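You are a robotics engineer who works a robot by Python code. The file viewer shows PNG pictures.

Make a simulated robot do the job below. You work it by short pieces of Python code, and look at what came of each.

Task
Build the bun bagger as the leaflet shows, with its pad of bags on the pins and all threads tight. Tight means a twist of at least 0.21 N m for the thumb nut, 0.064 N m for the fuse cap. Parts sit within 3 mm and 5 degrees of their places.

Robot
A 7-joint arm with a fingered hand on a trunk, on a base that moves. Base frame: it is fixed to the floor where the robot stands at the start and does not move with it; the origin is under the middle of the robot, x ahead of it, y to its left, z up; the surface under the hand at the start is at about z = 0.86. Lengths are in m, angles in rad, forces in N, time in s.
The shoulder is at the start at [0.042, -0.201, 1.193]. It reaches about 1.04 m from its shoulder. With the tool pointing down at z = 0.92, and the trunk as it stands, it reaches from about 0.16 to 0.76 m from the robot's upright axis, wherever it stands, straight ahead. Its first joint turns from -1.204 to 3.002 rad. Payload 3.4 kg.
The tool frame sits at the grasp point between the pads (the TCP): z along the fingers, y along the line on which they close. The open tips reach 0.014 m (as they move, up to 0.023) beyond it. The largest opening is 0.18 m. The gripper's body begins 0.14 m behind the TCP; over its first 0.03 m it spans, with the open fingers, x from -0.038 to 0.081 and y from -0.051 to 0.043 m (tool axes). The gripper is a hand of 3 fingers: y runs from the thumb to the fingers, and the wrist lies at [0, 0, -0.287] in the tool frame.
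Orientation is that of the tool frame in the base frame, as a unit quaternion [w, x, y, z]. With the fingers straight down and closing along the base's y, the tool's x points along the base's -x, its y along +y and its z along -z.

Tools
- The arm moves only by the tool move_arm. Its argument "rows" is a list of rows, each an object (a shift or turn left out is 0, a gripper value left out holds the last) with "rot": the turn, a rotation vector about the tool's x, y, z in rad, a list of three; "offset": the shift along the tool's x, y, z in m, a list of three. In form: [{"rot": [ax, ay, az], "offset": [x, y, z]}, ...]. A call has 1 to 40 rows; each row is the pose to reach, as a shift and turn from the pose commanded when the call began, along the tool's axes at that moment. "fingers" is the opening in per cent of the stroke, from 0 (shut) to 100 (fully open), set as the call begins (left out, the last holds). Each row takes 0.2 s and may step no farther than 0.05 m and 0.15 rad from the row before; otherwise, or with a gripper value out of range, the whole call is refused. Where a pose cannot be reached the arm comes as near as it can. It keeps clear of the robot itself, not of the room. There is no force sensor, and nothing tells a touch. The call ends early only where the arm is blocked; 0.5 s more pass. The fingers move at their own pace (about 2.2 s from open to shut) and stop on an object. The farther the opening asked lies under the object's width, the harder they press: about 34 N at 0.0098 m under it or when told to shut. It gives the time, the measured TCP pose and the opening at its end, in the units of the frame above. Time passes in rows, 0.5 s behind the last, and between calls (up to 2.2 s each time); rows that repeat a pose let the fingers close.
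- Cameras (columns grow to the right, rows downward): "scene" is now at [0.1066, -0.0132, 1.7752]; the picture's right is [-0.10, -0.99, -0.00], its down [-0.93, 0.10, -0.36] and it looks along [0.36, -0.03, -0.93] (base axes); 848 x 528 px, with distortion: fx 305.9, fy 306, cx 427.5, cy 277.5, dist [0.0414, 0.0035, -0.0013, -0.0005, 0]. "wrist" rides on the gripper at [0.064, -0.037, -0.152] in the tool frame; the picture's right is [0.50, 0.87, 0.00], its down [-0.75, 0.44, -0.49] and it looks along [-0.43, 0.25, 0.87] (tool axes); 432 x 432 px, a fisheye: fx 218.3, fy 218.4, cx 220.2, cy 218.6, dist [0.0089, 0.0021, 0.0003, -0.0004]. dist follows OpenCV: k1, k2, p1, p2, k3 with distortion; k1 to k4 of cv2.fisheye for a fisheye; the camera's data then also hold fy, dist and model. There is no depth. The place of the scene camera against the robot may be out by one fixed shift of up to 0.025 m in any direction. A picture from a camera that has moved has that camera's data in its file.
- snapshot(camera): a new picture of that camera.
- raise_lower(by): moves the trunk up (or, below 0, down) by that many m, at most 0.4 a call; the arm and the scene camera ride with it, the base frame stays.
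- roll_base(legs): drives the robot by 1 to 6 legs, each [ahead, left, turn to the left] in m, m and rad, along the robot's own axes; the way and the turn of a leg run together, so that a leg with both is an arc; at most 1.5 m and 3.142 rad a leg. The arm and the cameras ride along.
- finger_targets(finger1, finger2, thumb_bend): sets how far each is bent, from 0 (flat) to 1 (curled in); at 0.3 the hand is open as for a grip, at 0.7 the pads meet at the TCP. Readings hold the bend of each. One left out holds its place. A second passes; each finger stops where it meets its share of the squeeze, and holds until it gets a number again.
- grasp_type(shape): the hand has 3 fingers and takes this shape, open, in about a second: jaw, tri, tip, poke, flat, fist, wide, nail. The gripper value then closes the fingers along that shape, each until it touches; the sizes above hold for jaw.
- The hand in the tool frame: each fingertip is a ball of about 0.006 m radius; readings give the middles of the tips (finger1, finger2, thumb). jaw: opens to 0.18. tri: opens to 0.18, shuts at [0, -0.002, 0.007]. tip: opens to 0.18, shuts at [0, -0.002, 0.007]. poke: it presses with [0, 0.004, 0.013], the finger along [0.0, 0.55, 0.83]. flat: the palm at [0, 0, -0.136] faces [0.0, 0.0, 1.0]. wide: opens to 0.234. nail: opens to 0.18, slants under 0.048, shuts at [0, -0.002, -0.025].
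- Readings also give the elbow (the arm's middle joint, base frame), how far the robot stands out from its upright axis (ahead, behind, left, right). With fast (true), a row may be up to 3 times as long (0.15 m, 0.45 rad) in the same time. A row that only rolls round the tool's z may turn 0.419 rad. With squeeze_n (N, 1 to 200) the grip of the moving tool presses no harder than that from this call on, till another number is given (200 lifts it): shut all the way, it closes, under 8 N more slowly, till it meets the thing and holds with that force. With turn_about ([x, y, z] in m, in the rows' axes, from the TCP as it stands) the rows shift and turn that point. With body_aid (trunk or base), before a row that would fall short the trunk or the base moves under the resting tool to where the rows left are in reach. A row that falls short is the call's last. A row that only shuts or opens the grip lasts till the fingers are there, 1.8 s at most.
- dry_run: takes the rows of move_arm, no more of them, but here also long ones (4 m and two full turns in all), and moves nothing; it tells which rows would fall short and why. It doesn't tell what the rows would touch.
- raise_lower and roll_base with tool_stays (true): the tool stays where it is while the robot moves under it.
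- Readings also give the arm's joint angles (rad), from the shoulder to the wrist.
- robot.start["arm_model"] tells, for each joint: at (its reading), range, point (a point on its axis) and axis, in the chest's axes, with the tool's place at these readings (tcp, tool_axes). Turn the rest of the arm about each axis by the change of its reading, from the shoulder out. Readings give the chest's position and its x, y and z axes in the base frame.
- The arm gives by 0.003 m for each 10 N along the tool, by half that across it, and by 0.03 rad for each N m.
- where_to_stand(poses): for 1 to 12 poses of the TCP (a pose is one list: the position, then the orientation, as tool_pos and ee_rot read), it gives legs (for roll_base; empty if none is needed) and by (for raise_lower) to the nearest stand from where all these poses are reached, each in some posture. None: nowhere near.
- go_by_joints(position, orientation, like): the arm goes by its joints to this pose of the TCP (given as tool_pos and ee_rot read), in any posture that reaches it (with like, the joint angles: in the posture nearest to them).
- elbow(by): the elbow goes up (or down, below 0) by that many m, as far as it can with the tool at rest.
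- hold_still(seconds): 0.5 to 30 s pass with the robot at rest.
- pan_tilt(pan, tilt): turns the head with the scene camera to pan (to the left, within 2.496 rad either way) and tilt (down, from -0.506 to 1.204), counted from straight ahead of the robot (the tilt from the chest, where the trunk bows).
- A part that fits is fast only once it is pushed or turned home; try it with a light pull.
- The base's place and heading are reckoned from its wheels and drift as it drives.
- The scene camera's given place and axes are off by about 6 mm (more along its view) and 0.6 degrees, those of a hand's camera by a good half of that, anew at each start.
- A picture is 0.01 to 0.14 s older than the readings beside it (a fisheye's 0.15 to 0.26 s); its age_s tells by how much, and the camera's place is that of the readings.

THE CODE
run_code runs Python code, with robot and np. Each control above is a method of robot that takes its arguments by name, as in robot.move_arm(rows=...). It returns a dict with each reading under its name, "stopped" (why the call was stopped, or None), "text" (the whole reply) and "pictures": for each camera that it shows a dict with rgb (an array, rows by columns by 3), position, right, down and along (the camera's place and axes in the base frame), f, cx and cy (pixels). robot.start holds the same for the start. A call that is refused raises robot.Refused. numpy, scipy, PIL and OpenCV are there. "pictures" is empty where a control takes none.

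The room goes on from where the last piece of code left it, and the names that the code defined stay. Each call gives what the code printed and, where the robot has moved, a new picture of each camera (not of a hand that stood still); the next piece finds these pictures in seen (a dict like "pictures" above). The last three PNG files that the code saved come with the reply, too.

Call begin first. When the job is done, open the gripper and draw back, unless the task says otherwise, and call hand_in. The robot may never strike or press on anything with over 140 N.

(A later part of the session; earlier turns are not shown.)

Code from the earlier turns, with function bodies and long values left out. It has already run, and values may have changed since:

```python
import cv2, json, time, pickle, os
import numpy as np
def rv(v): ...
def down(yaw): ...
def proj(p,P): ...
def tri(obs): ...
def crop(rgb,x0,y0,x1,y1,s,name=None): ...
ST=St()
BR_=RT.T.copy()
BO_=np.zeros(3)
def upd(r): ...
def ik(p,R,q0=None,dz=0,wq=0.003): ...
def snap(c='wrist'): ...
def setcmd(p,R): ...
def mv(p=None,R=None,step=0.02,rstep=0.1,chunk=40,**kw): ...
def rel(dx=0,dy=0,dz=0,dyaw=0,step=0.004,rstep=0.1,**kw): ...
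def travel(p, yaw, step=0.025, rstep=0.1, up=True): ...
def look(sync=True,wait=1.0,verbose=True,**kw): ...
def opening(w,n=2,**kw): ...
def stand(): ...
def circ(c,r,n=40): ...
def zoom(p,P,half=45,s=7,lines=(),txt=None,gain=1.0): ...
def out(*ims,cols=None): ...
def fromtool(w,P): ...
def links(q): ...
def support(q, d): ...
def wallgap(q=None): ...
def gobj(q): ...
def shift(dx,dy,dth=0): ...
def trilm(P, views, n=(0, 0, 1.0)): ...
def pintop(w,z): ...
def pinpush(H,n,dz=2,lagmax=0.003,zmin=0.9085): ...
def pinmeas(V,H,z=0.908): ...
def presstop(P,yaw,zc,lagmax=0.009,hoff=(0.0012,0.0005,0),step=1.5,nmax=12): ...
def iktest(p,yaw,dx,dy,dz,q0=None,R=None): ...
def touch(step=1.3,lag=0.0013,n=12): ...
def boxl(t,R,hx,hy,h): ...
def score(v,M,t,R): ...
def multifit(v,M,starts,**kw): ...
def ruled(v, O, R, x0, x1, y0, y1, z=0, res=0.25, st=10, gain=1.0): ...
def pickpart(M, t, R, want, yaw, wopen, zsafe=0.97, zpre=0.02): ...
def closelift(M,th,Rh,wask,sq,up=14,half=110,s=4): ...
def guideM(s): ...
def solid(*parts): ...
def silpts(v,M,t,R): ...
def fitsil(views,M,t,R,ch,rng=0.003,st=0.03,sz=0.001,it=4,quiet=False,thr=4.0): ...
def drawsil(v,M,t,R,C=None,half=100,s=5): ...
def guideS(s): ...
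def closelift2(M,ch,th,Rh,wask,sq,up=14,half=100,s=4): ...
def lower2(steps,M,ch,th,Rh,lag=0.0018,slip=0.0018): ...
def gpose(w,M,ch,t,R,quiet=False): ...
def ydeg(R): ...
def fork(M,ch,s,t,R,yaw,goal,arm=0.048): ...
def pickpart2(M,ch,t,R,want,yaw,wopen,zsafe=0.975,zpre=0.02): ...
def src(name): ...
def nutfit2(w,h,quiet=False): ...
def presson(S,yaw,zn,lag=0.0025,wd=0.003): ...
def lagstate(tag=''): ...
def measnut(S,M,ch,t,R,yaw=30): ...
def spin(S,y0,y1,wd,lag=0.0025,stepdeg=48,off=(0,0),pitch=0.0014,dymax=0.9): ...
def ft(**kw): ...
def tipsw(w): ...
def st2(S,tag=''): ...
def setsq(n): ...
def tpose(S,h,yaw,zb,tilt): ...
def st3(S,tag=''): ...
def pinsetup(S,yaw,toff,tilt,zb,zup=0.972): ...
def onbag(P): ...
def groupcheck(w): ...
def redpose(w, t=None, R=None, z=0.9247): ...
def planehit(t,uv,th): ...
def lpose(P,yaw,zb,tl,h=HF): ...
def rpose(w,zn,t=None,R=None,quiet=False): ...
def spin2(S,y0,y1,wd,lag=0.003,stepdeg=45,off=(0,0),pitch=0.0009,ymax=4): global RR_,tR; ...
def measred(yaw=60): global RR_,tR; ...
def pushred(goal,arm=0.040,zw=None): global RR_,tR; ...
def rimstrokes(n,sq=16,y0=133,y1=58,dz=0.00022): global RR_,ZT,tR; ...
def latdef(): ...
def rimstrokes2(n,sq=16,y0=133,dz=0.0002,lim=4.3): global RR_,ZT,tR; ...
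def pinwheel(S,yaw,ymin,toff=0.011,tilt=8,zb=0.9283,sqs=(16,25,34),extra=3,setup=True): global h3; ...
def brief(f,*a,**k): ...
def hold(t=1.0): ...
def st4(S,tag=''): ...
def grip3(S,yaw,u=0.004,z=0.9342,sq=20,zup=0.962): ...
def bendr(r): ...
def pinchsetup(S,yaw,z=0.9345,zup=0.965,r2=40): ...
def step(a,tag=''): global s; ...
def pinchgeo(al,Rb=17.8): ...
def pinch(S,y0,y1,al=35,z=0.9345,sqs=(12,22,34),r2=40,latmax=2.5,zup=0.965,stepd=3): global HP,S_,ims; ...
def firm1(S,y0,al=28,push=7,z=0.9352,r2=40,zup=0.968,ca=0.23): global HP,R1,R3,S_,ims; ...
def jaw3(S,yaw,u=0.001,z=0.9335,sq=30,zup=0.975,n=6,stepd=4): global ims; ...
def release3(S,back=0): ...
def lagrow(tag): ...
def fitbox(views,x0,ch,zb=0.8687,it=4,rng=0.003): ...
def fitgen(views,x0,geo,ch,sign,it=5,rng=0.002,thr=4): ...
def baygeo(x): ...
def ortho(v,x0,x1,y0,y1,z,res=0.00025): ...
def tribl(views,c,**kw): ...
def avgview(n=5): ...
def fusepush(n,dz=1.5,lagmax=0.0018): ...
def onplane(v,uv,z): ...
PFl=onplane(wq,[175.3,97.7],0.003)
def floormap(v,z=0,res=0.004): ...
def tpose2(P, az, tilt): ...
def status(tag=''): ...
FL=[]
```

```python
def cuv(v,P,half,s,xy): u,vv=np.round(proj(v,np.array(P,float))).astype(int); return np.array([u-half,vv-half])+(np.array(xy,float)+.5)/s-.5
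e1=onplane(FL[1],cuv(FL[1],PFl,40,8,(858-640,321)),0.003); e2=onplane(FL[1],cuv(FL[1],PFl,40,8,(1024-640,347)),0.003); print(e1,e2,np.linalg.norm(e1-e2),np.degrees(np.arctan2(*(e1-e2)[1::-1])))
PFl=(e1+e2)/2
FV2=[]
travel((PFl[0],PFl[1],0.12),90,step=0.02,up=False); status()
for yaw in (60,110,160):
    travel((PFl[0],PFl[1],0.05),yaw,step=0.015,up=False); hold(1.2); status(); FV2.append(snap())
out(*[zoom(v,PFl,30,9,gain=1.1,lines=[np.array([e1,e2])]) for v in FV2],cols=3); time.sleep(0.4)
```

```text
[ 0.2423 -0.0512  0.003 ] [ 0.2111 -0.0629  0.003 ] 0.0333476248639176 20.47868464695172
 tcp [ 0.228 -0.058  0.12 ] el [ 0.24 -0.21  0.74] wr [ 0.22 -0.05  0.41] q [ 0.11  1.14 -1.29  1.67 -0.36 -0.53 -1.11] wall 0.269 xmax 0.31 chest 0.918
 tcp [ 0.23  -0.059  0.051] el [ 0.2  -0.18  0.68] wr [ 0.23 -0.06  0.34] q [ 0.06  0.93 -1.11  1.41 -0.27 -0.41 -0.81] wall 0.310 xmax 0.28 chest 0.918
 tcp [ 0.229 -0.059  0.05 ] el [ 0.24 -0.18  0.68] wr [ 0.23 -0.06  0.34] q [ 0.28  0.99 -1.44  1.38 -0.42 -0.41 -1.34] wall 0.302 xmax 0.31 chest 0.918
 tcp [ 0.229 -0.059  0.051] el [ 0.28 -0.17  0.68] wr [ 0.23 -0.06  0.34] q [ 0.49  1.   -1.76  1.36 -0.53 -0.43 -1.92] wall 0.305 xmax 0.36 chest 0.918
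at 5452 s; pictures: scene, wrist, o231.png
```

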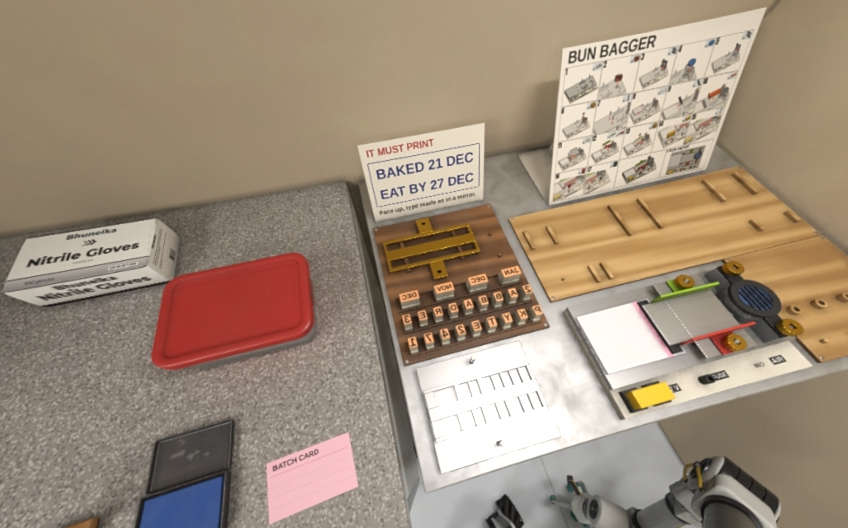

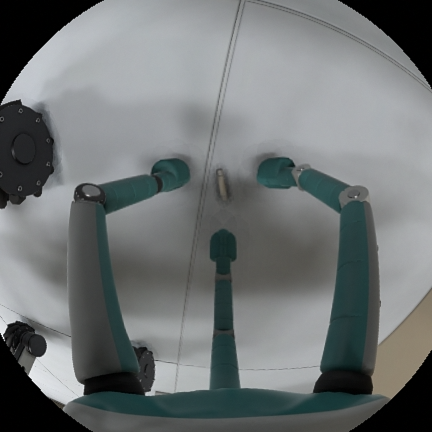

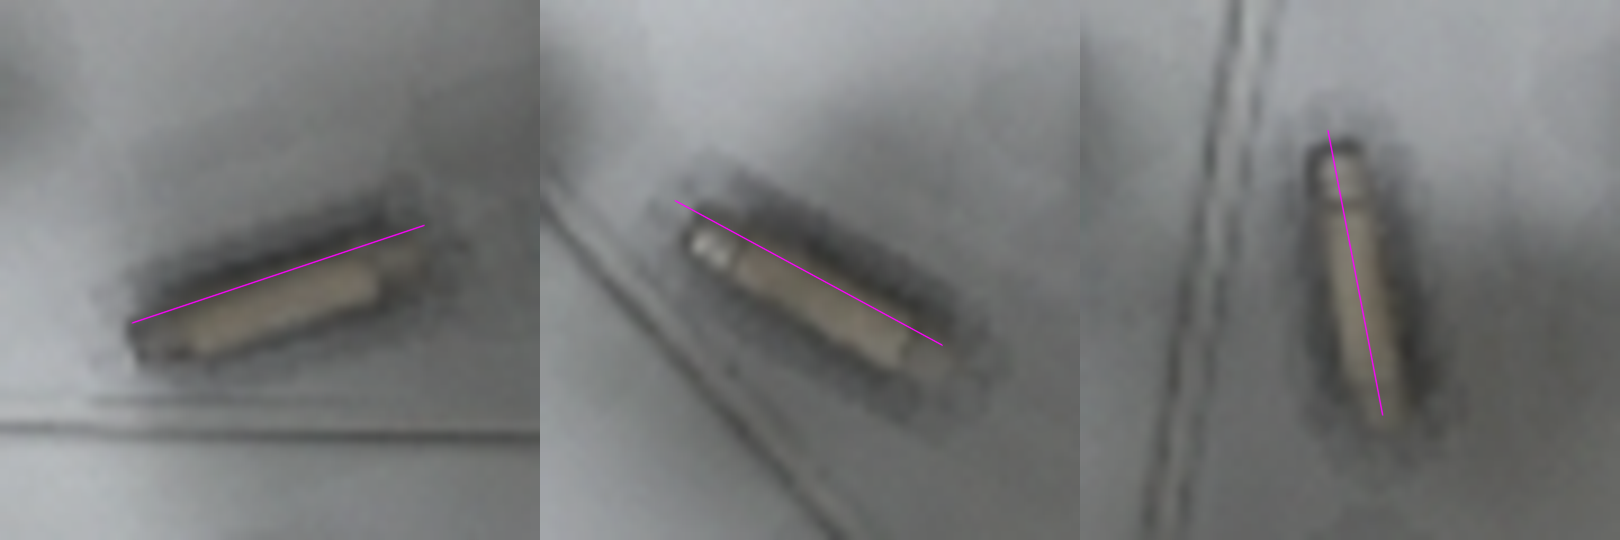

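```python
def beige(v,P,half=30,thr=0.5):
    u,vv=np.round(proj(v,np.array(P,float))).astype(int); im=cv2.GaussianBlur(np.asarray(v['rgb'],np.float32)[vv-half:vv+half,u-half:u+half],(0,0),0.6)
    c=(im[...,0]-im[...,2])/(im.mean(2)+10); c=c-np.median(c); m=(c>thr*c.max()).astype(np.uint8); n,lab=cv2.connectedComponents(m); k=lab.flat[c.argmax()]
    yy,xx=np.nonzero(lab==k); wt=c[yy,xx]; U=np.c_[xx+u-half,yy+vv-half].astype(float); mu=np.average(U,0,wt); C=np.cov((U-mu).T,aweights=wt); ev,V=np.linalg.eigh(C)
    return mu,V[:,1]*np.sqrt(3*ev[1]),np.sqrt(12*ev[0])
ob=[(v,beige(v,PFl)) for v in FV2]
cFl,e=tri([(v,b[0]) for v,b in ob]); print(cFl,e)
for v,b in ob:
    a1=onplane(v,b[0]+b[1],cFl[2]); a2=onplane(v,b[0]-b[1],cFl[2]); print(((a1+a2)/2).round(4),np.linalg.norm(a1-a2).round(4),np.degrees(np.arctan2(*(a1-a2)[1::-1]))%180,b[2])
print(BO_)
```

```text
[ 0.2261 -0.0582  0.0122] [0.59, 0.38, 0.26]
[ 0.2259 -0.0578  0.0122] 0.0241 19.188865762194087 5.612694779036331
[ 0.2262 -0.0587  0.0122] 0.0206 20.940255463773955 6.091326302880983
[ 0.2262 -0.0584  0.0122] 0.0212 21.100413599680905 5.953316175003913
[-0.0016  0.0041  0.0032]
at 5452 s; pictures: none, as the robot has not moved
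```

```python
AZ=20.5; dF=np.array([np.cos(np.radians(AZ)),np.sin(np.radians(AZ)),0]); PIN=np.array([-0.0012,0.0055,0.007])
travel((0.21,-0.064,0.06),AZ+90,step=0.015,up=False)
def pinpose(P,R): return np.array(P,float)-R@PIN
Pb=cFl-0.04*dF
for tl in (15,30,45):
    R=tpose2(None,AZ,tl); mv(pinpose([Pb[0],Pb[1],0.045],R),R,step=0.012,rstep=0.07); status(tl)
RF=R; setsq(8); ft(finger1=bendr(15),finger2=bendr(15),thumb_bend=bendr(35)); hold(1.0); print((ST.tips*1000).round(1).tolist())
mv(pinpose([Pb[0],Pb[1],0.028],R),R,step=0.005); hold(1.0); v=snap(); status()
out(cv2.resize(np.clip(np.asarray(v['rgb'])[110:290,130:310]*1.6,0,255).astype(np.uint8),None,fx=5,fy=5,interpolation=cv2.INTER_CUBIC)); time.sleep(0.4)
```

```text
15 tcp [ 0.194 -0.077  0.054] el [ 0.16 -0.18  0.68] wr [ 0.12 -0.1   0.33] q [-0.09  0.87 -0.94  1.13 -1.6  -0.35 -0.48] wall 0.297 xmax 0.23 chest 0.918
30 tcp [ 0.194 -0.076  0.054] el [ 0.15 -0.15  0.65] wr [ 0.06 -0.12  0.31] q [-0.02  0.77 -1.07  0.87 -1.94 -0.72 -0.09] wall 0.315 xmax 0.21 chest 0.918
45 tcp [ 0.19  -0.077  0.054] el [ 0.12 -0.05  0.58] wr [-0.   -0.15  0.26] q [ 0.09  0.46 -1.13  0.22 -2.16 -1.17  0.25] wall 0.289 xmax 0.19 chest 0.918
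[[13.9, 7.8, 6.6], [-13.8, 8.0, 9.0], [-0.1, -36.7, 7.5]]
 tcp [ 0.191 -0.077  0.05 ] el [ 0.13 -0.02  0.56] wr [-0.   -0.15  0.26] q [ 0.13  0.39 -1.09  0.05 -2.24 -1.21  0.32] wall 0.290 xmax 0.19 chest 0.919
at 5464 s; pictures: scene, wrist, o232.png
```

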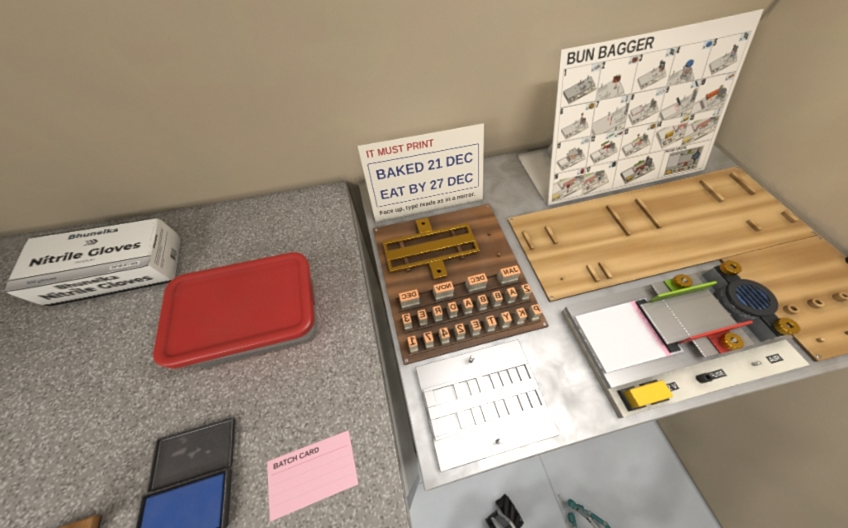

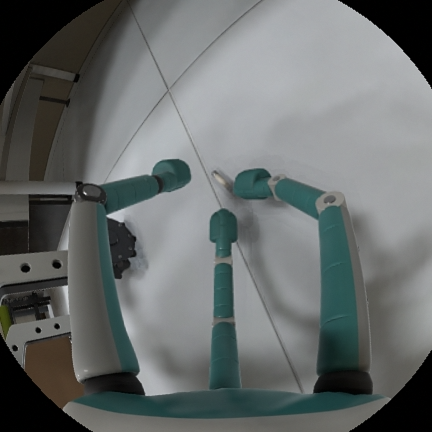

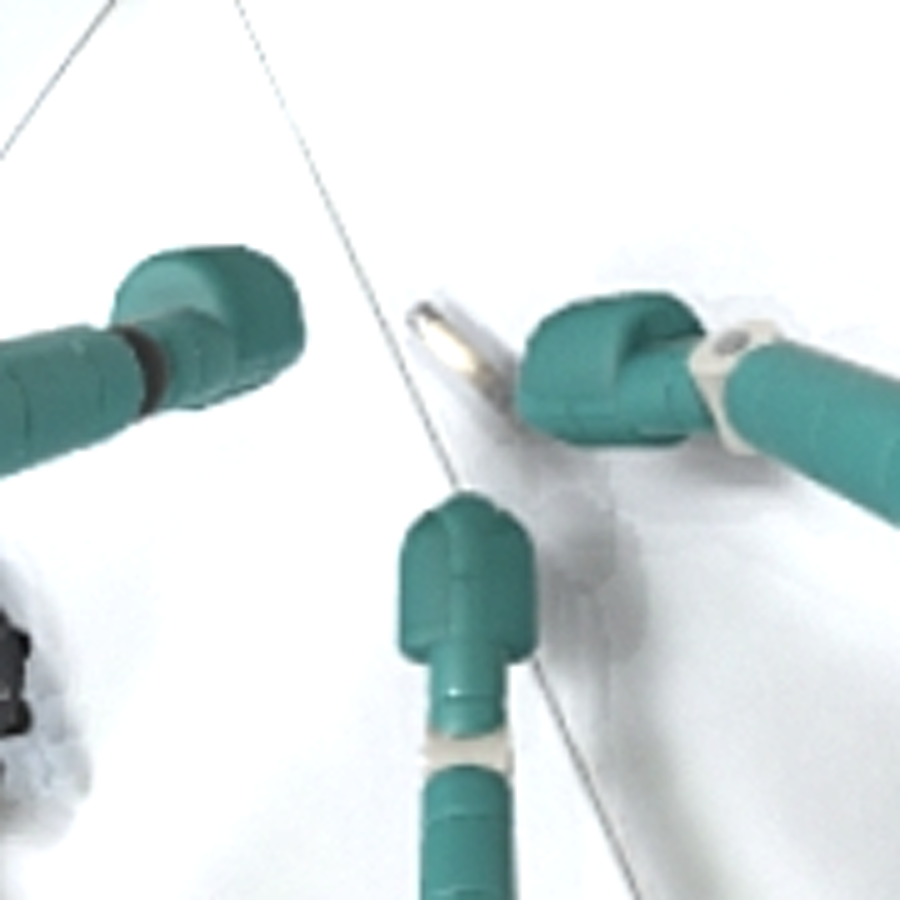

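```python
setcmd(ST.p,ST.R); mv(ST.p+[0.04,0,0.05],RF,step=0.012); status()
def shift0(dx,dy):
    b=np.array(ST.r['robot x, y, heading']); hd=b[2]+np.arctan2(BR_[1,0],BR_[0,0]); v=rv([0,0,-hd])@[dx,dy,0]
    upd(robot.roll_base(legs=[[float(v[0]),float(v[1]),0]])); hold(10); setcmd(ST.p,ST.R); stand()
shift0(-0.15,-0.03); status()
upd(robot.raise_lower(by=-0.015)); hold(3); setcmd(ST.p,ST.R); status(); print(ST.r['trunk travel left (down, up)'],ST.r['stands out'])
FV3=[]
for P in ([0.20,-0.11,0.06],[0.20,-0.02,0.06],[0.215,-0.062,0.06]):
    mv(pinpose(P,RF),RF,step=0.015); hold(1.2); status(); FV3.append(snap())
out(*[zoom(v,cFl,50,5,gain=1.2,lines=[np.array([cFl-0.016*dF,cFl+0.016*dF])]) for v in FV3],cols=3); time.sleep(0.4)
```

```text
tcp [ 0.231 -0.076  0.099] el [ 0.14 -0.14  0.65] wr [ 0.04 -0.15  0.31] q [-0.04  0.75 -1.05  0.79 -2.03 -1.01  0.01] wall 0.292 xmax 0.20 chest 0.919
stand [-0.152  0.25 ] 15.7 shoulder [0.07  0.1   0.911]
 tcp [ 0.083 -0.104  0.101] el [-0.01 -0.17  0.65] wr [-0.11 -0.18  0.31] q [-0.04  0.75 -1.05  0.78 -2.03 -1.01  0.01] wall 0.263 xmax 0.05 chest 0.919
 tcp [ 0.082 -0.104  0.085] el [-0.   -0.17  0.63] wr [-0.11 -0.18  0.29] q [ 0.01  0.74 -1.11  0.76 -2.   -1.04  0.01] wall 0.263 xmax 0.06 chest 0.904
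[-0.008, 0.535] [0.597, 0.263, 0.255, 0.542]
 tcp [ 0.2   -0.114  0.068] el [ 0.05 -0.18  0.63] wr [ 0.01 -0.18  0.27] q [ 0.18  0.82 -1.12  0.78 -2.01 -0.88  0.1 ] wall 0.254 xmax 0.16 chest 0.904
 tcp [ 0.201 -0.025  0.07 ] el [ 0.04 -0.17  0.62] wr [ 0.01 -0.09  0.28] q [ 0.13  0.78 -1.05  0.99 -1.89 -0.79 -0.18] wall 0.304 xmax 0.16 chest 0.904
 tcp [ 0.215 -0.067  0.069] el [ 0.06 -0.18  0.63] wr [ 0.03 -0.13  0.27] q [ 0.17  0.82 -1.08  0.92 -1.94 -0.8  -0.05] wall 0.292 xmax 0.18 chest 0.904
at 5491 s; pictures: scene, wrist, o233.png
```

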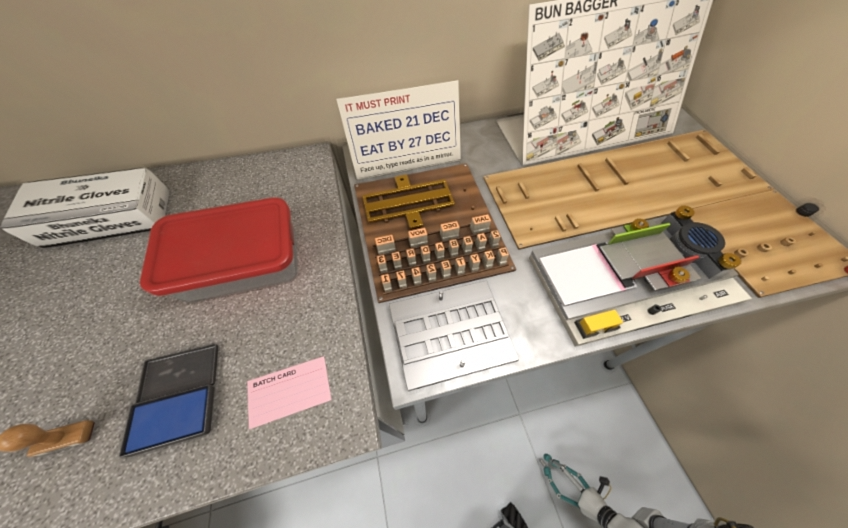

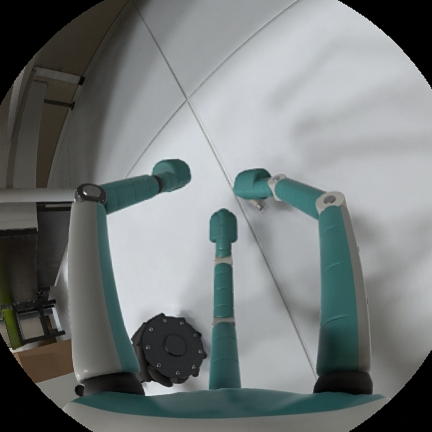

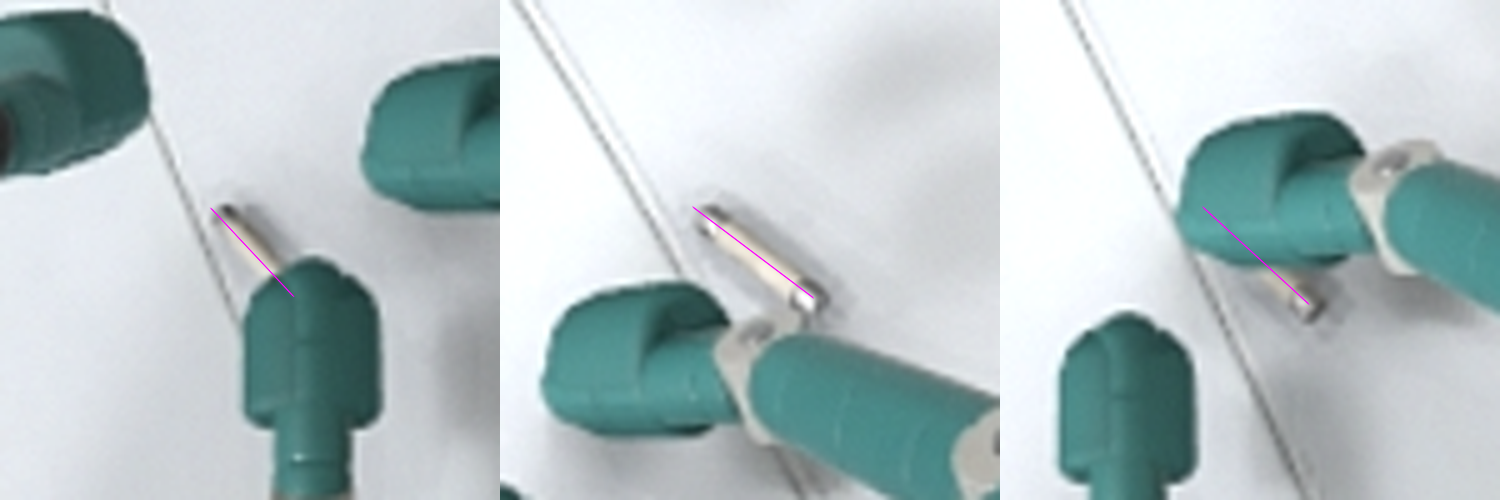

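```python
def tealc(v,box):
    x0,y0,x1,y1=box; im=np.asarray(v['rgb'],np.float32)[y0:y1,x0:x1]; c=(im[...,1]-im[...,0])/(im[...,1]+im[...,0]+1); m=np.clip((c-0.04)/0.12,0,1)
    yy,xx=np.mgrid[y0:y1,x0:x1]; return np.array([(m*xx).sum(),(m*yy).sum()])/m.sum()
B1=(228,162,266,206); B2=(204,203,244,240)
Pb=cFl-0.034*dF
mv(pinpose([Pb[0],Pb[1],0.045],RF),RF,step=0.012); mv(pinpose([Pb[0],Pb[1],0.026],RF),RF,step=0.006); hold(1.2); v0=snap(); c0=np.r_[tealc(v0,B1),tealc(v0,B2)]; status()
TV=[v0]
for k in range(12):
    rel(dz=-1.5,step=0.002); hold(0.6); v=snap(); TV.append(v); d=np.r_[tealc(v,B1),tealc(v,B2)]-c0
    print('pinch z cmd %.1f'%((ST.cp_+RF@PIN)[2]*1000),'lag',((ST.p-ST.cp_)*1000).round(1),'px',d.round(2),beige(v,cFl,22)[0].round(2),(ST.tips[:2]*1000).round(1).tolist())
    if np.abs(d).max()>0.7 or (ST.p-ST.cp_)[2]>0.0035: break
out(*[crop(np.asarray(x['rgb']),170,130,290,250,6) for x in (v0,v)]); time.sleep(0.4)
```

```text
tcp [ 0.196 -0.074  0.036] el [ 0.05 -0.14  0.6 ] wr [ 0.   -0.14  0.24] q [ 0.23  0.7  -1.13  0.68 -2.03 -0.87  0.08] wall 0.296 xmax 0.16 chest 0.904
pinch z cmd 24.5 lag [ 1.7 -1.5  0.3] px [ 0.05 -0.01  0.03 -0.  ] [216.45 182.19] [[13.9, 7.8, 6.6], [-13.8, 8.0, 9.0]]
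pinch z cmd 23.0 lag [ 0.3 -1.  -0. ] px [ 0.05 -0.02  0.04 -0.03] [215.05 181.12] [[13.9, 7.8, 6.6], [-13.8, 8.0, 9.0]]
pinch z cmd 21.5 lag [ 1.4 -1.7 -0.4] px [ 0.06 -0.03  0.07 -0.02] [214.03 181.05] [[13.9, 7.8, 6.6], [-13.8, 8.0, 9.0]]
pinch z cmd 20.0 lag [ 1.8 -1.7 -0.5] px [ 0.06 -0.05  0.05 -0.04] [212.39 180.88] [[13.9, 7.8, 6.6], [-13.8, 8.0, 9.0]]
pinch z cmd 18.5 lag [ 1.1 -1.9 -0.6] px [ 0.09 -0.07  0.04 -0.02] [212.33 181.61] [[13.9, 7.8, 6.6], [-13.8, 8.0, 9.0]]
pinch z cmd 17.0 lag [ 2.1 -1.2 -0. ] px [ 0.09 -0.07  0.04 -0.02] [212.18 181.43] [[13.9, 7.8, 6.6], [-13.8, 8.0, 9.0]]
pinch z cmd 15.5 lag [ 0.1 -1.4  0.5] px [ 0.09 -0.11  0.03 -0.06] [210.09 180.46] [[13.9, 7.8, 6.6], [-13.8, 8.0, 9.0]]
pinch z cmd 14.0 lag [ 1.4 -1.4 -0.1] px [ 0.08 -0.1  -0.02 -0.06] [208.37 179.75] [[13.9, 7.8, 6.6], [-13.8, 8.0, 9.0]]
pinch z cmd 12.5 lag [ 0.9 -1.3 -0.5] px [ 0.11 -0.1  -0.31 -0.09] [208.22 180.09] [[13.9, 7.8, 6.6], [-13.9, 8.2, 7.1]]
pinch z cmd 11.0 lag [ 1.  -2.4  0.7] px [-0.58  0.57  0.02 -0.55] [207.21 180.73] [[13.4, 6.9, 7.0], [-13.2, 6.4, 7.0]]
pinch z cmd 9.5 lag [ 2.4 -3.6  2.1] px [-1.17  0.81 -1.56 -0.41] [204.71 180.12] [[12.0, 7.1, 7.2], [-13.1, 7.3, 7.5]]
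at 5508 s; pictures: scene, wrist, o234.png
```

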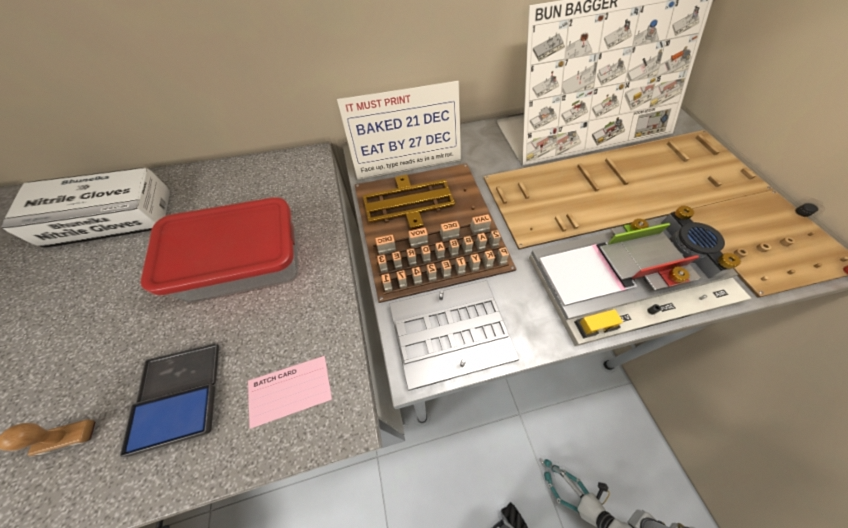

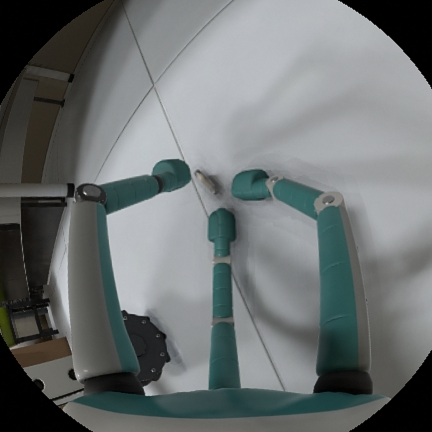

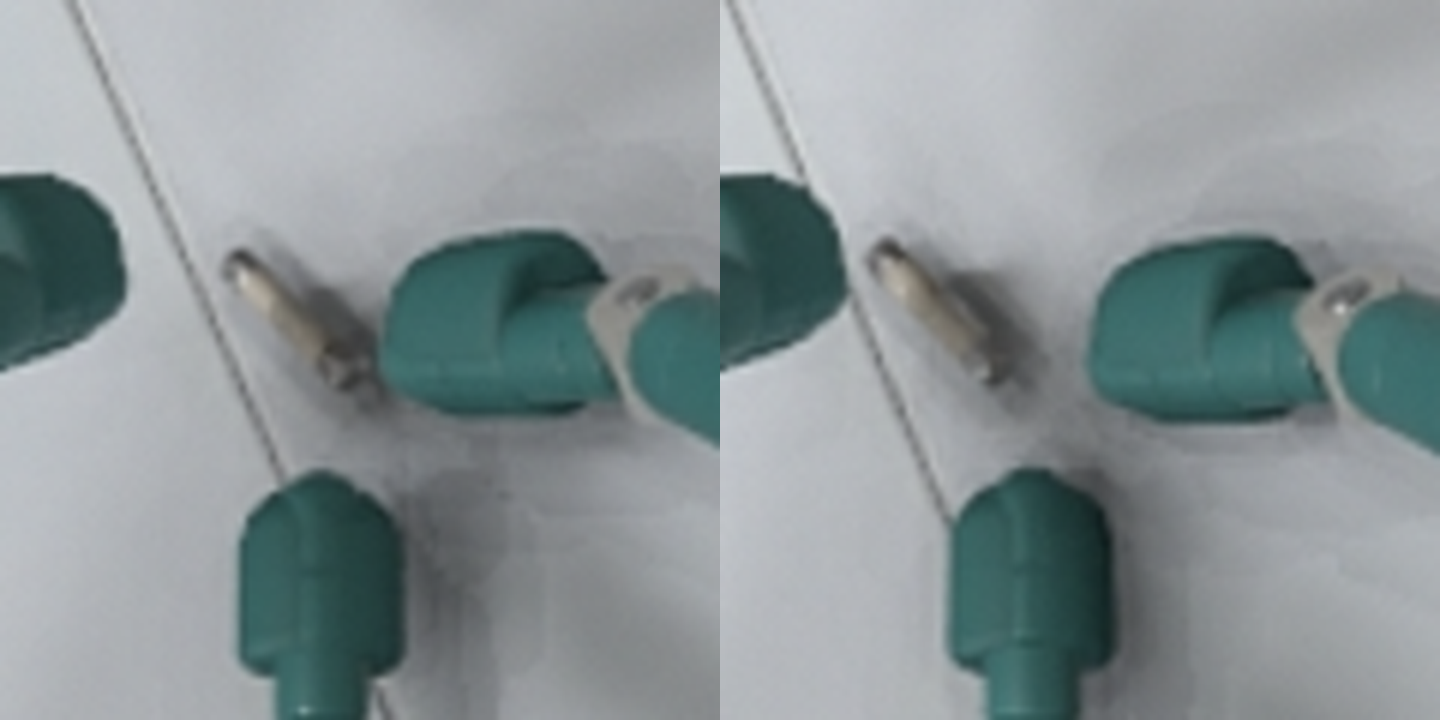

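```python
mv(ST.cp_+[0,0,0.0055],RF,step=0.002); hold(1.0)
ZFU=0.0079
def fuse_rel(v,guess,zc=None):
    # fuse centre and direction, relative to the pinch point, in floor axes (ahead along dF, left)
    pz=(ST.cp_+RF@PIN)[2] if zc is None else zc; Pp=v['tp']+v['tR']@PIN; z=Pp[2]+(ZFU-pz)
    b=beige(v,guess,22); a1=onplane(v,b[0]+b[1],z); a2=onplane(v,b[0]-b[1],z); c=onplane(v,b[0],z); d=c-Pp; n=np.cross([0,0,1.],dF)
    print('centre ahead %.1f left %.1f'%(d@dF*1000,d@n*1000),'dir %.1f len %.1f'%(np.degrees(np.arctan2(*(a1-a2)[1::-1]))%180,np.linalg.norm(a1-a2)*1000),'tool az %.1f roll %.1f'%(np.degrees(np.arctan2(v['tR'][0,0],-v['tR'][1,0])),np.degrees(v['tR'][2,0])))
    return c,d
for k in (0,3,6,8): fuse_rel(TV[k],cFl,0.026-0.0015*k)
print(tri([(v,beige(v,cFl,22)[0]) for v in (FV3[1],TV[0],TV[7])]))
v=avgview(3) if False else snap(); c,d=fuse_rel(v,cFl)
Pp=v['tp']+v['tR']@PIN; n=np.cross([0,0,1.],dF)
L=[np.array([c-0.016*dF,c+0.016*dF]),np.array([Pp-[0,0,Pp[2]-c[2]],Pp-[0,0,Pp[2]-c[2]]+0.06*dF])]+[circ(fromtool(v,p+[-0.0012,0.0005,0]),0.006) for p in ST.tips[:2]]
out(zoom(v,c-0.015*dF,45,10,lines=L,gain=1.4)); time.sleep(0.4)
```

```text
centre ahead 31.1 left 1.5 dir 19.8 len 22.0 tool az 20.3 roll -0.2
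centre ahead 33.0 left 1.4 dir 19.7 len 21.0 tool az 20.3 roll -0.1
centre ahead 31.4 left 1.2 dir 20.2 len 21.0 tool az 20.3 roll -0.1
centre ahead 33.8 left 1.4 dir 19.7 len 20.6 tool az 20.3 roll -0.2
(array([ 0.2258, -0.0572,  0.0068]), [0.5, 0.12, 0.54])
centre ahead 32.9 left 2.1 dir 20.4 len 20.4 tool az 20.2 roll -0.1
at 5510 s; pictures: scene, wrist, o235.png
```

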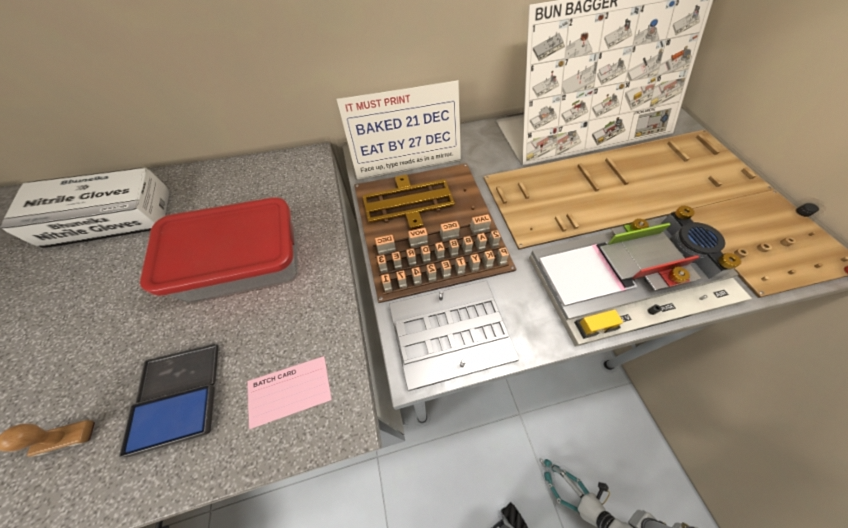

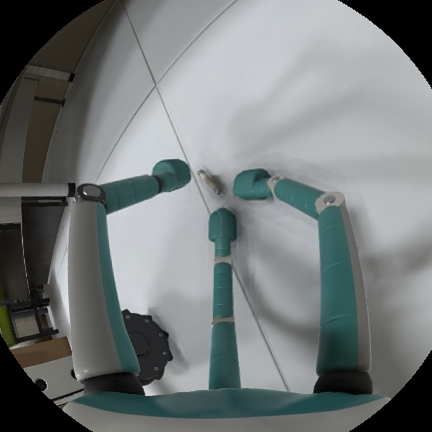

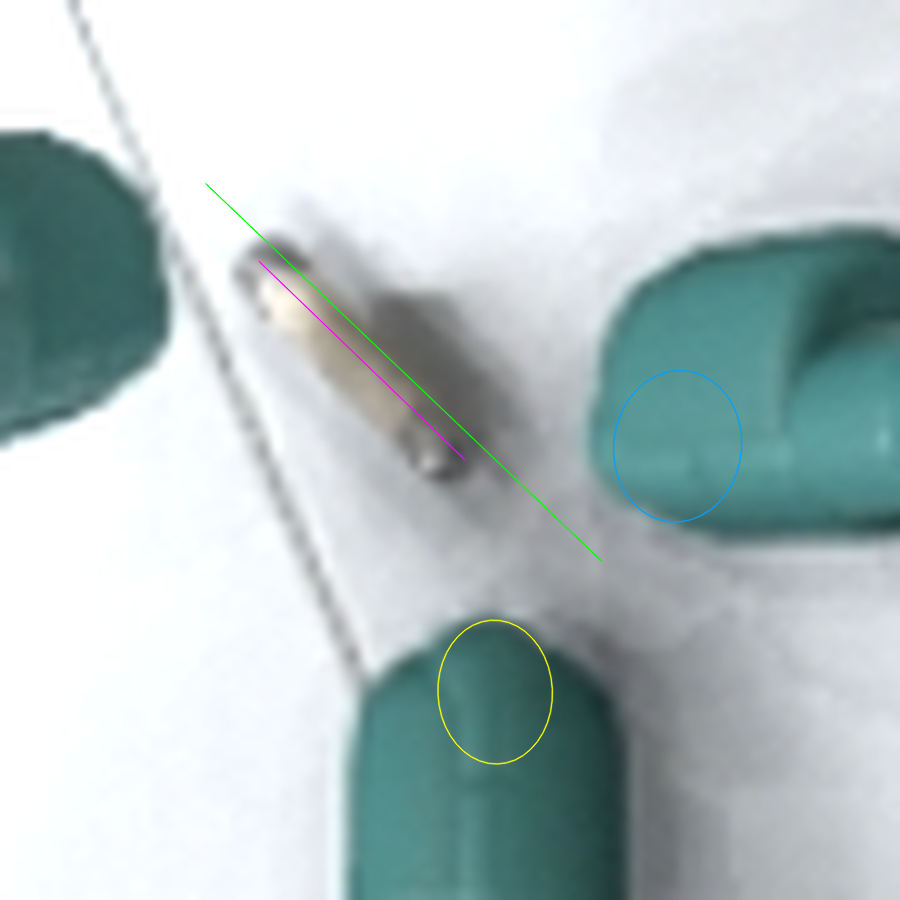

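```python
def fmove(ah,lf,up=0,step=0.003): mv(ST.cp_+(ah*dF+lf*np.cross([0,0,1.],dF)+[0,0,up])/1000,RF,step=step)
def fshow(v,c):
    Pp=v['tp']+v['tR']@PIN
    L=[np.array([c-0.016*dF,c+0.016*dF]),np.array([Pp-[0,0,Pp[2]-c[2]],Pp-[0,0,Pp[2]-c[2]]+0.04*dF])]+[circ(fromtool(v,p+[-0.0012,0.0005,0]),0.006) for p in ST.tips[:2]]
    return zoom(v,Pp+0.008*dF,30,9,lines=L,gain=1.4)
ims=[]
fmove(6,2.3); hold(0.8); v=snap(); c,d=fuse_rel(v,c); ims.append(fshow(v,c))
fmove(8,float(np.clip(d@n*1000,-1,1))*0.7); hold(0.8); v=snap(); c,d=fuse_rel(v,c); ims.append(fshow(v,c))
fmove(d@dF*1000-10.5,float(np.clip(d@n*1000,-1,1))*0.7); hold(0.8); v=snap(); c,d=fuse_rel(v,c); ims.append(fshow(v,c))
out(*ims,cols=3); time.sleep(0.4)
```

```text
centre ahead 27.8 left -0.2 dir 19.8 len 20.6 tool az 20.3 roll -0.1
centre ahead 20.7 left 0.3 dir 18.3 len 20.5 tool az 20.3 roll -0.1
centre ahead 10.6 left -0.4 dir 18.9 len 20.1 tool az 20.3 roll -0.2
at 5516 s; pictures: scene, wrist, o236.png
```

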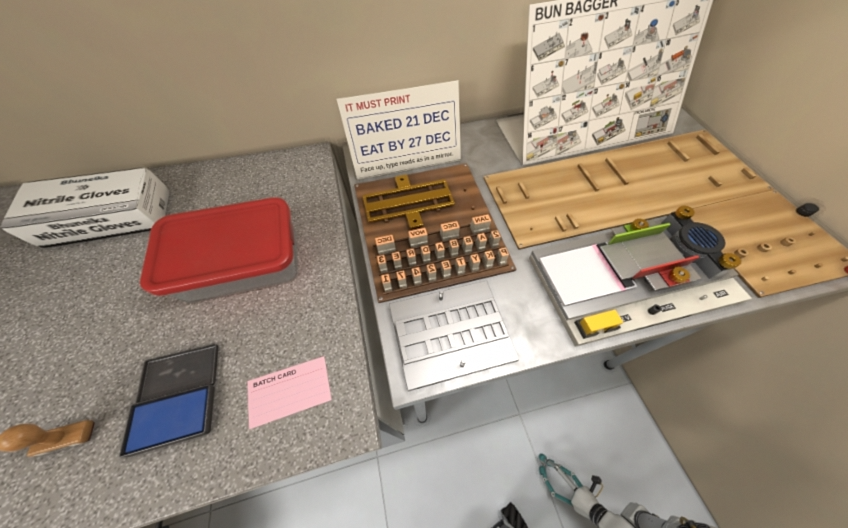

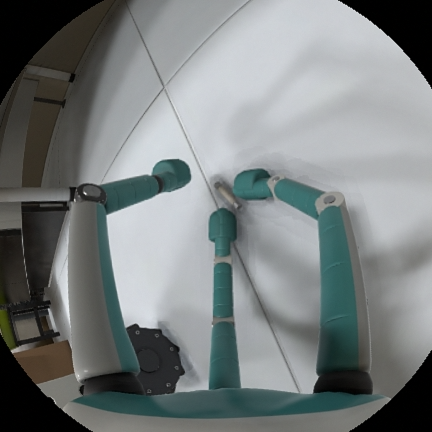

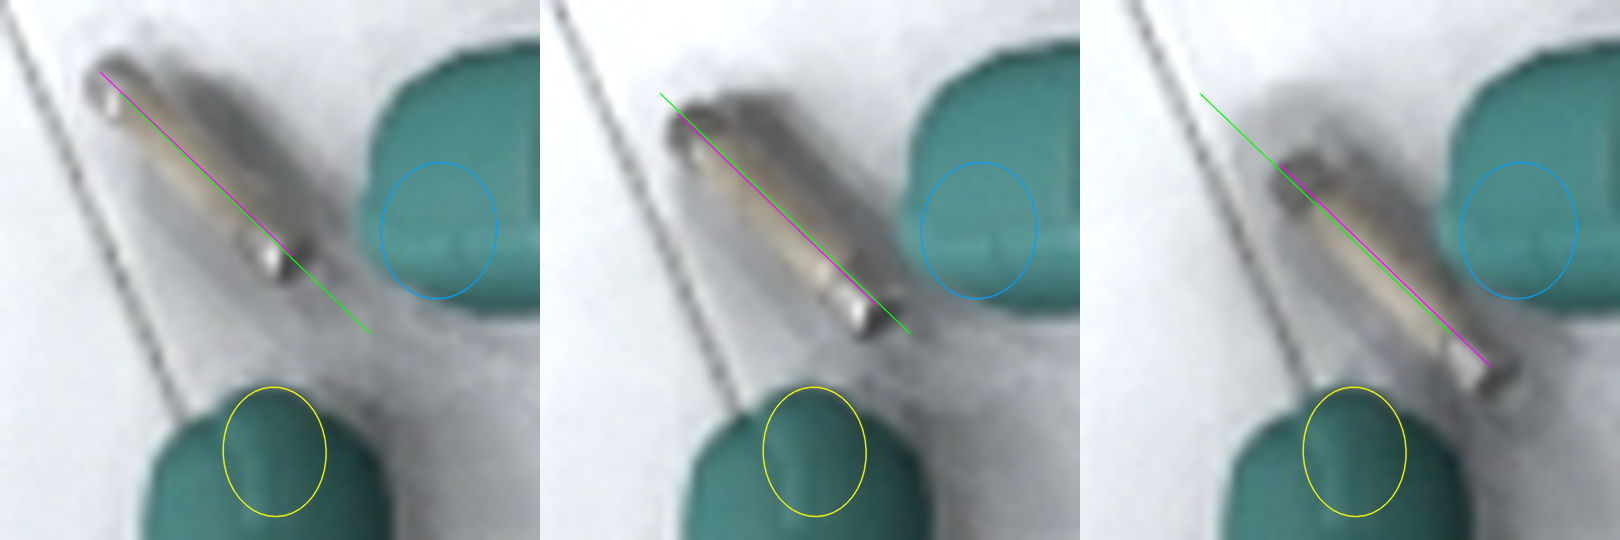

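```python
ims=[]
fmove(1.8,0); ft(finger1=bendr(12.5),finger2=bendr(12.5)); v=snap(); print((ST.tips*1000).round(1).tolist()); ims.append(fshow(v,c))
fmove(0,0,-5.5,step=0.0015); hold(0.8); v=snap(); print((ST.tips*1000).round(1).tolist(),(ST.p-ST.cp_)*1000); ims.append(fshow(v,c))
setsq(8); ft(finger1=bendr(7),finger2=bendr(7)); hold(0.6); v=snap(); print((ST.tips*1000).round(1).tolist(),ST.r['bend']); ims.append(fshow(v,c))
fmove(0,0,5,step=0.0015); hold(0.6); v=snap(); print((ST.tips*1000).round(1).tolist()); ims.append(fshow(v,c))
fmove(0,0,8,step=0.003); hold(0.6); v=snap(); print((ST.tips*1000).round(1).tolist()); ims.append(fshow(v,c))
out(*ims,cols=3); time.sleep(0.4)
```

```text
[[11.5, 7.4, 6.5], [-11.6, 5.7, 7.4], [-0.1, -36.7, 7.5]]
[[11.4, 6.1, 8.3], [-12.0, 6.8, 7.0], [-0.1, -36.7, 7.5]] [ 1.0953 -3.0393  2.7867]
[[11.4, 3.7, 7.1], [-3.1, 4.6, 6.2], [-0.1, -36.7, 7.5]] [0.68, 0.7, 0.57]
[[7.9, 4.6, 7.0], [-7.4, 3.3, 6.3], [-0.1, -36.7, 7.5]]
[[7.9, 4.6, 7.0], [-7.4, 3.3, 6.3], [-0.1, -36.7, 7.5]]
at 5526 s; pictures: scene, wrist, o237.png
```

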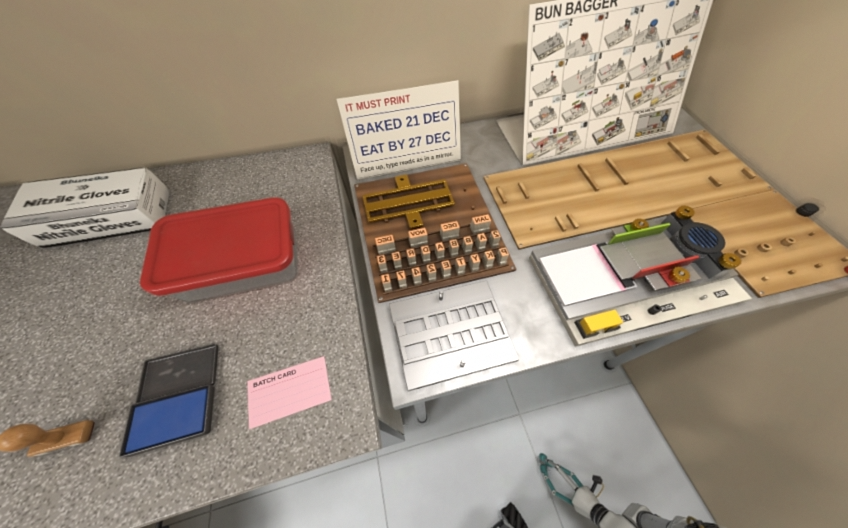

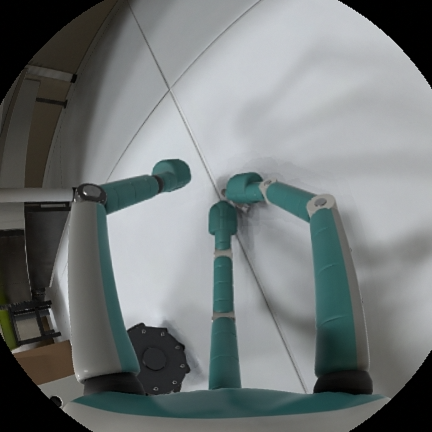

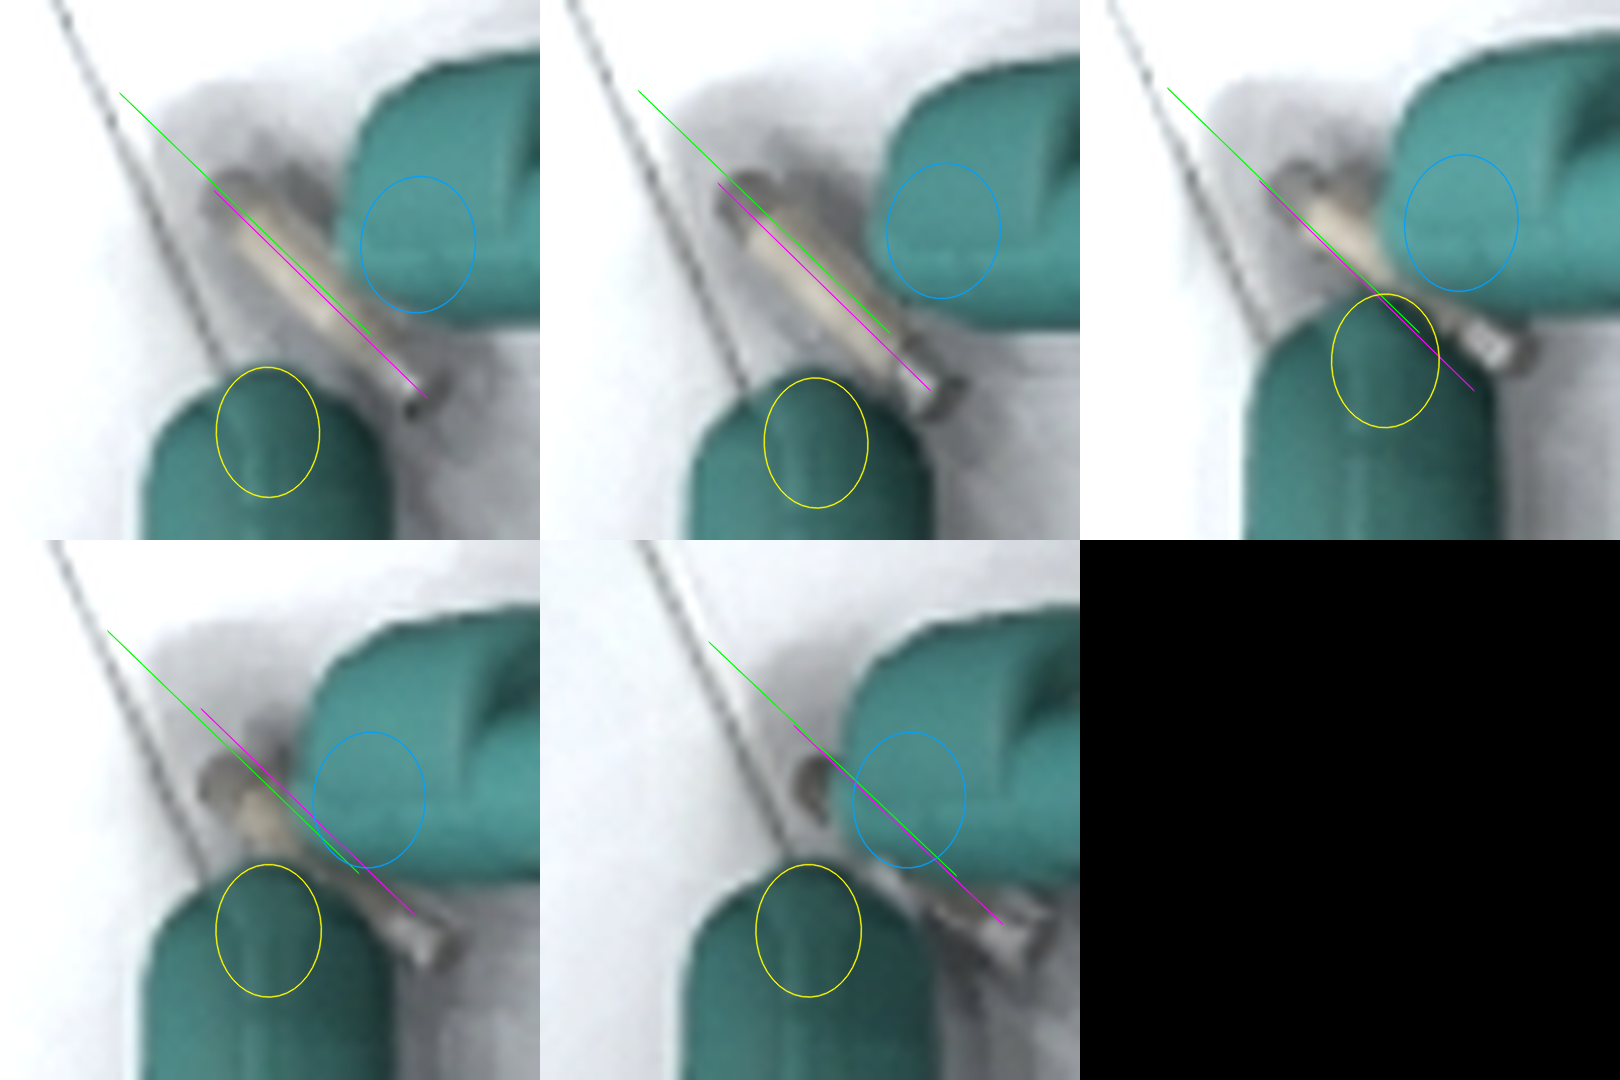

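```python
fmove(0,0,45,step=0.008)
for tl in (30,15,0):
    R=tpose2(None,AZ,tl); mv([cFl[0],cFl[1],0.07],R,step=0.012,rstep=0.07)
ST.yaw=AZ+90; status()
opening(0.06,n=2,squeeze_n=5); FV4=[]
for yaw in (110,60,10):
    travel((cFl[0],cFl[1],0.045),yaw,step=0.012,up=False); hold(1.2); status(); FV4.append(snap())
ob=[(v,beige(v,cFl)) for v in FV4]
cF2,e=tri([(v,b[0]) for v,b in ob]); print(cF2,e)
for v,b in ob:
    a1=onplane(v,b[0]+b[1],cF2[2]); a2=onplane(v,b[0]-b[1],cF2[2]); print(((a1+a2)/2).round(4),np.linalg.norm(a1-a2).round(4),np.degrees(np.arctan2(*(a1-a2)[1::-1]))%180,b[2])
upd(robot.grasp_type(shape='nail')); 
for wd in (0.03,0.0165,0.006):
    opening(wd,n=2); hold(0.5); print(ST.w,(ST.tips*1000).round(1).tolist())
opening(0.0165,n=2); hold(0.5); v=snap(); out(crop(np.asarray(v['rgb'])*1.5,160,130,290,260,6)); time.sleep(0.4)
```

```text
tcp [ 0.228 -0.061  0.071] el [ 0.19 -0.21  0.69] wr [ 0.23 -0.06  0.36] q [ 0.7   1.09 -1.67  1.57  0.08 -0.48 -1.67] wall 0.272 xmax 0.31 chest 0.905
 tcp [ 0.228 -0.06   0.046] el [ 0.19 -0.19  0.67] wr [ 0.23 -0.06  0.34] q [ 0.7   1.03 -1.67  1.47  0.09 -0.44 -1.67] wall 0.285 xmax 0.31 chest 0.905
 tcp [ 0.227 -0.06   0.045] el [ 0.15 -0.19  0.66] wr [ 0.23 -0.06  0.34] q [ 0.49  1.01 -1.36  1.49  0.21 -0.5  -1.07] wall 0.285 xmax 0.28 chest 0.905
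 tcp [ 0.227 -0.061  0.045] el [ 0.11 -0.2   0.65] wr [ 0.23 -0.06  0.34] q [ 0.28  0.94 -1.02  1.51  0.28 -0.57 -0.45] wall 0.292 xmax 0.28 chest 0.905
[ 0.2223 -0.055   0.0063] [0.82, 1.17, 1.32]
[ 0.2228 -0.0545  0.0063] 0.0215 27.932445312097748 5.731319310627359
[ 0.2215 -0.0542  0.0063] 0.0227 25.94116821612175 5.75815211778774
[ 0.2227 -0.0561  0.0063] 0.0222 27.74511072788041 6.10504553103859
0.03 [[18.3, 10.0, -24.6], [-18.9, 10.8, -25.3], [0.3, -21.8, -24.3]]
0.0163 [[11.9, 7.2, -25.3], [-13.4, 6.9, -24.8], [0.6, -13.6, -25.6]]
0.0051 [[7.7, 5.6, -24.8], [-8.5, 4.5, -24.0], [0.7, -8.5, -24.2]]
at 5552 s; pictures: scene, wrist, o238.png
```

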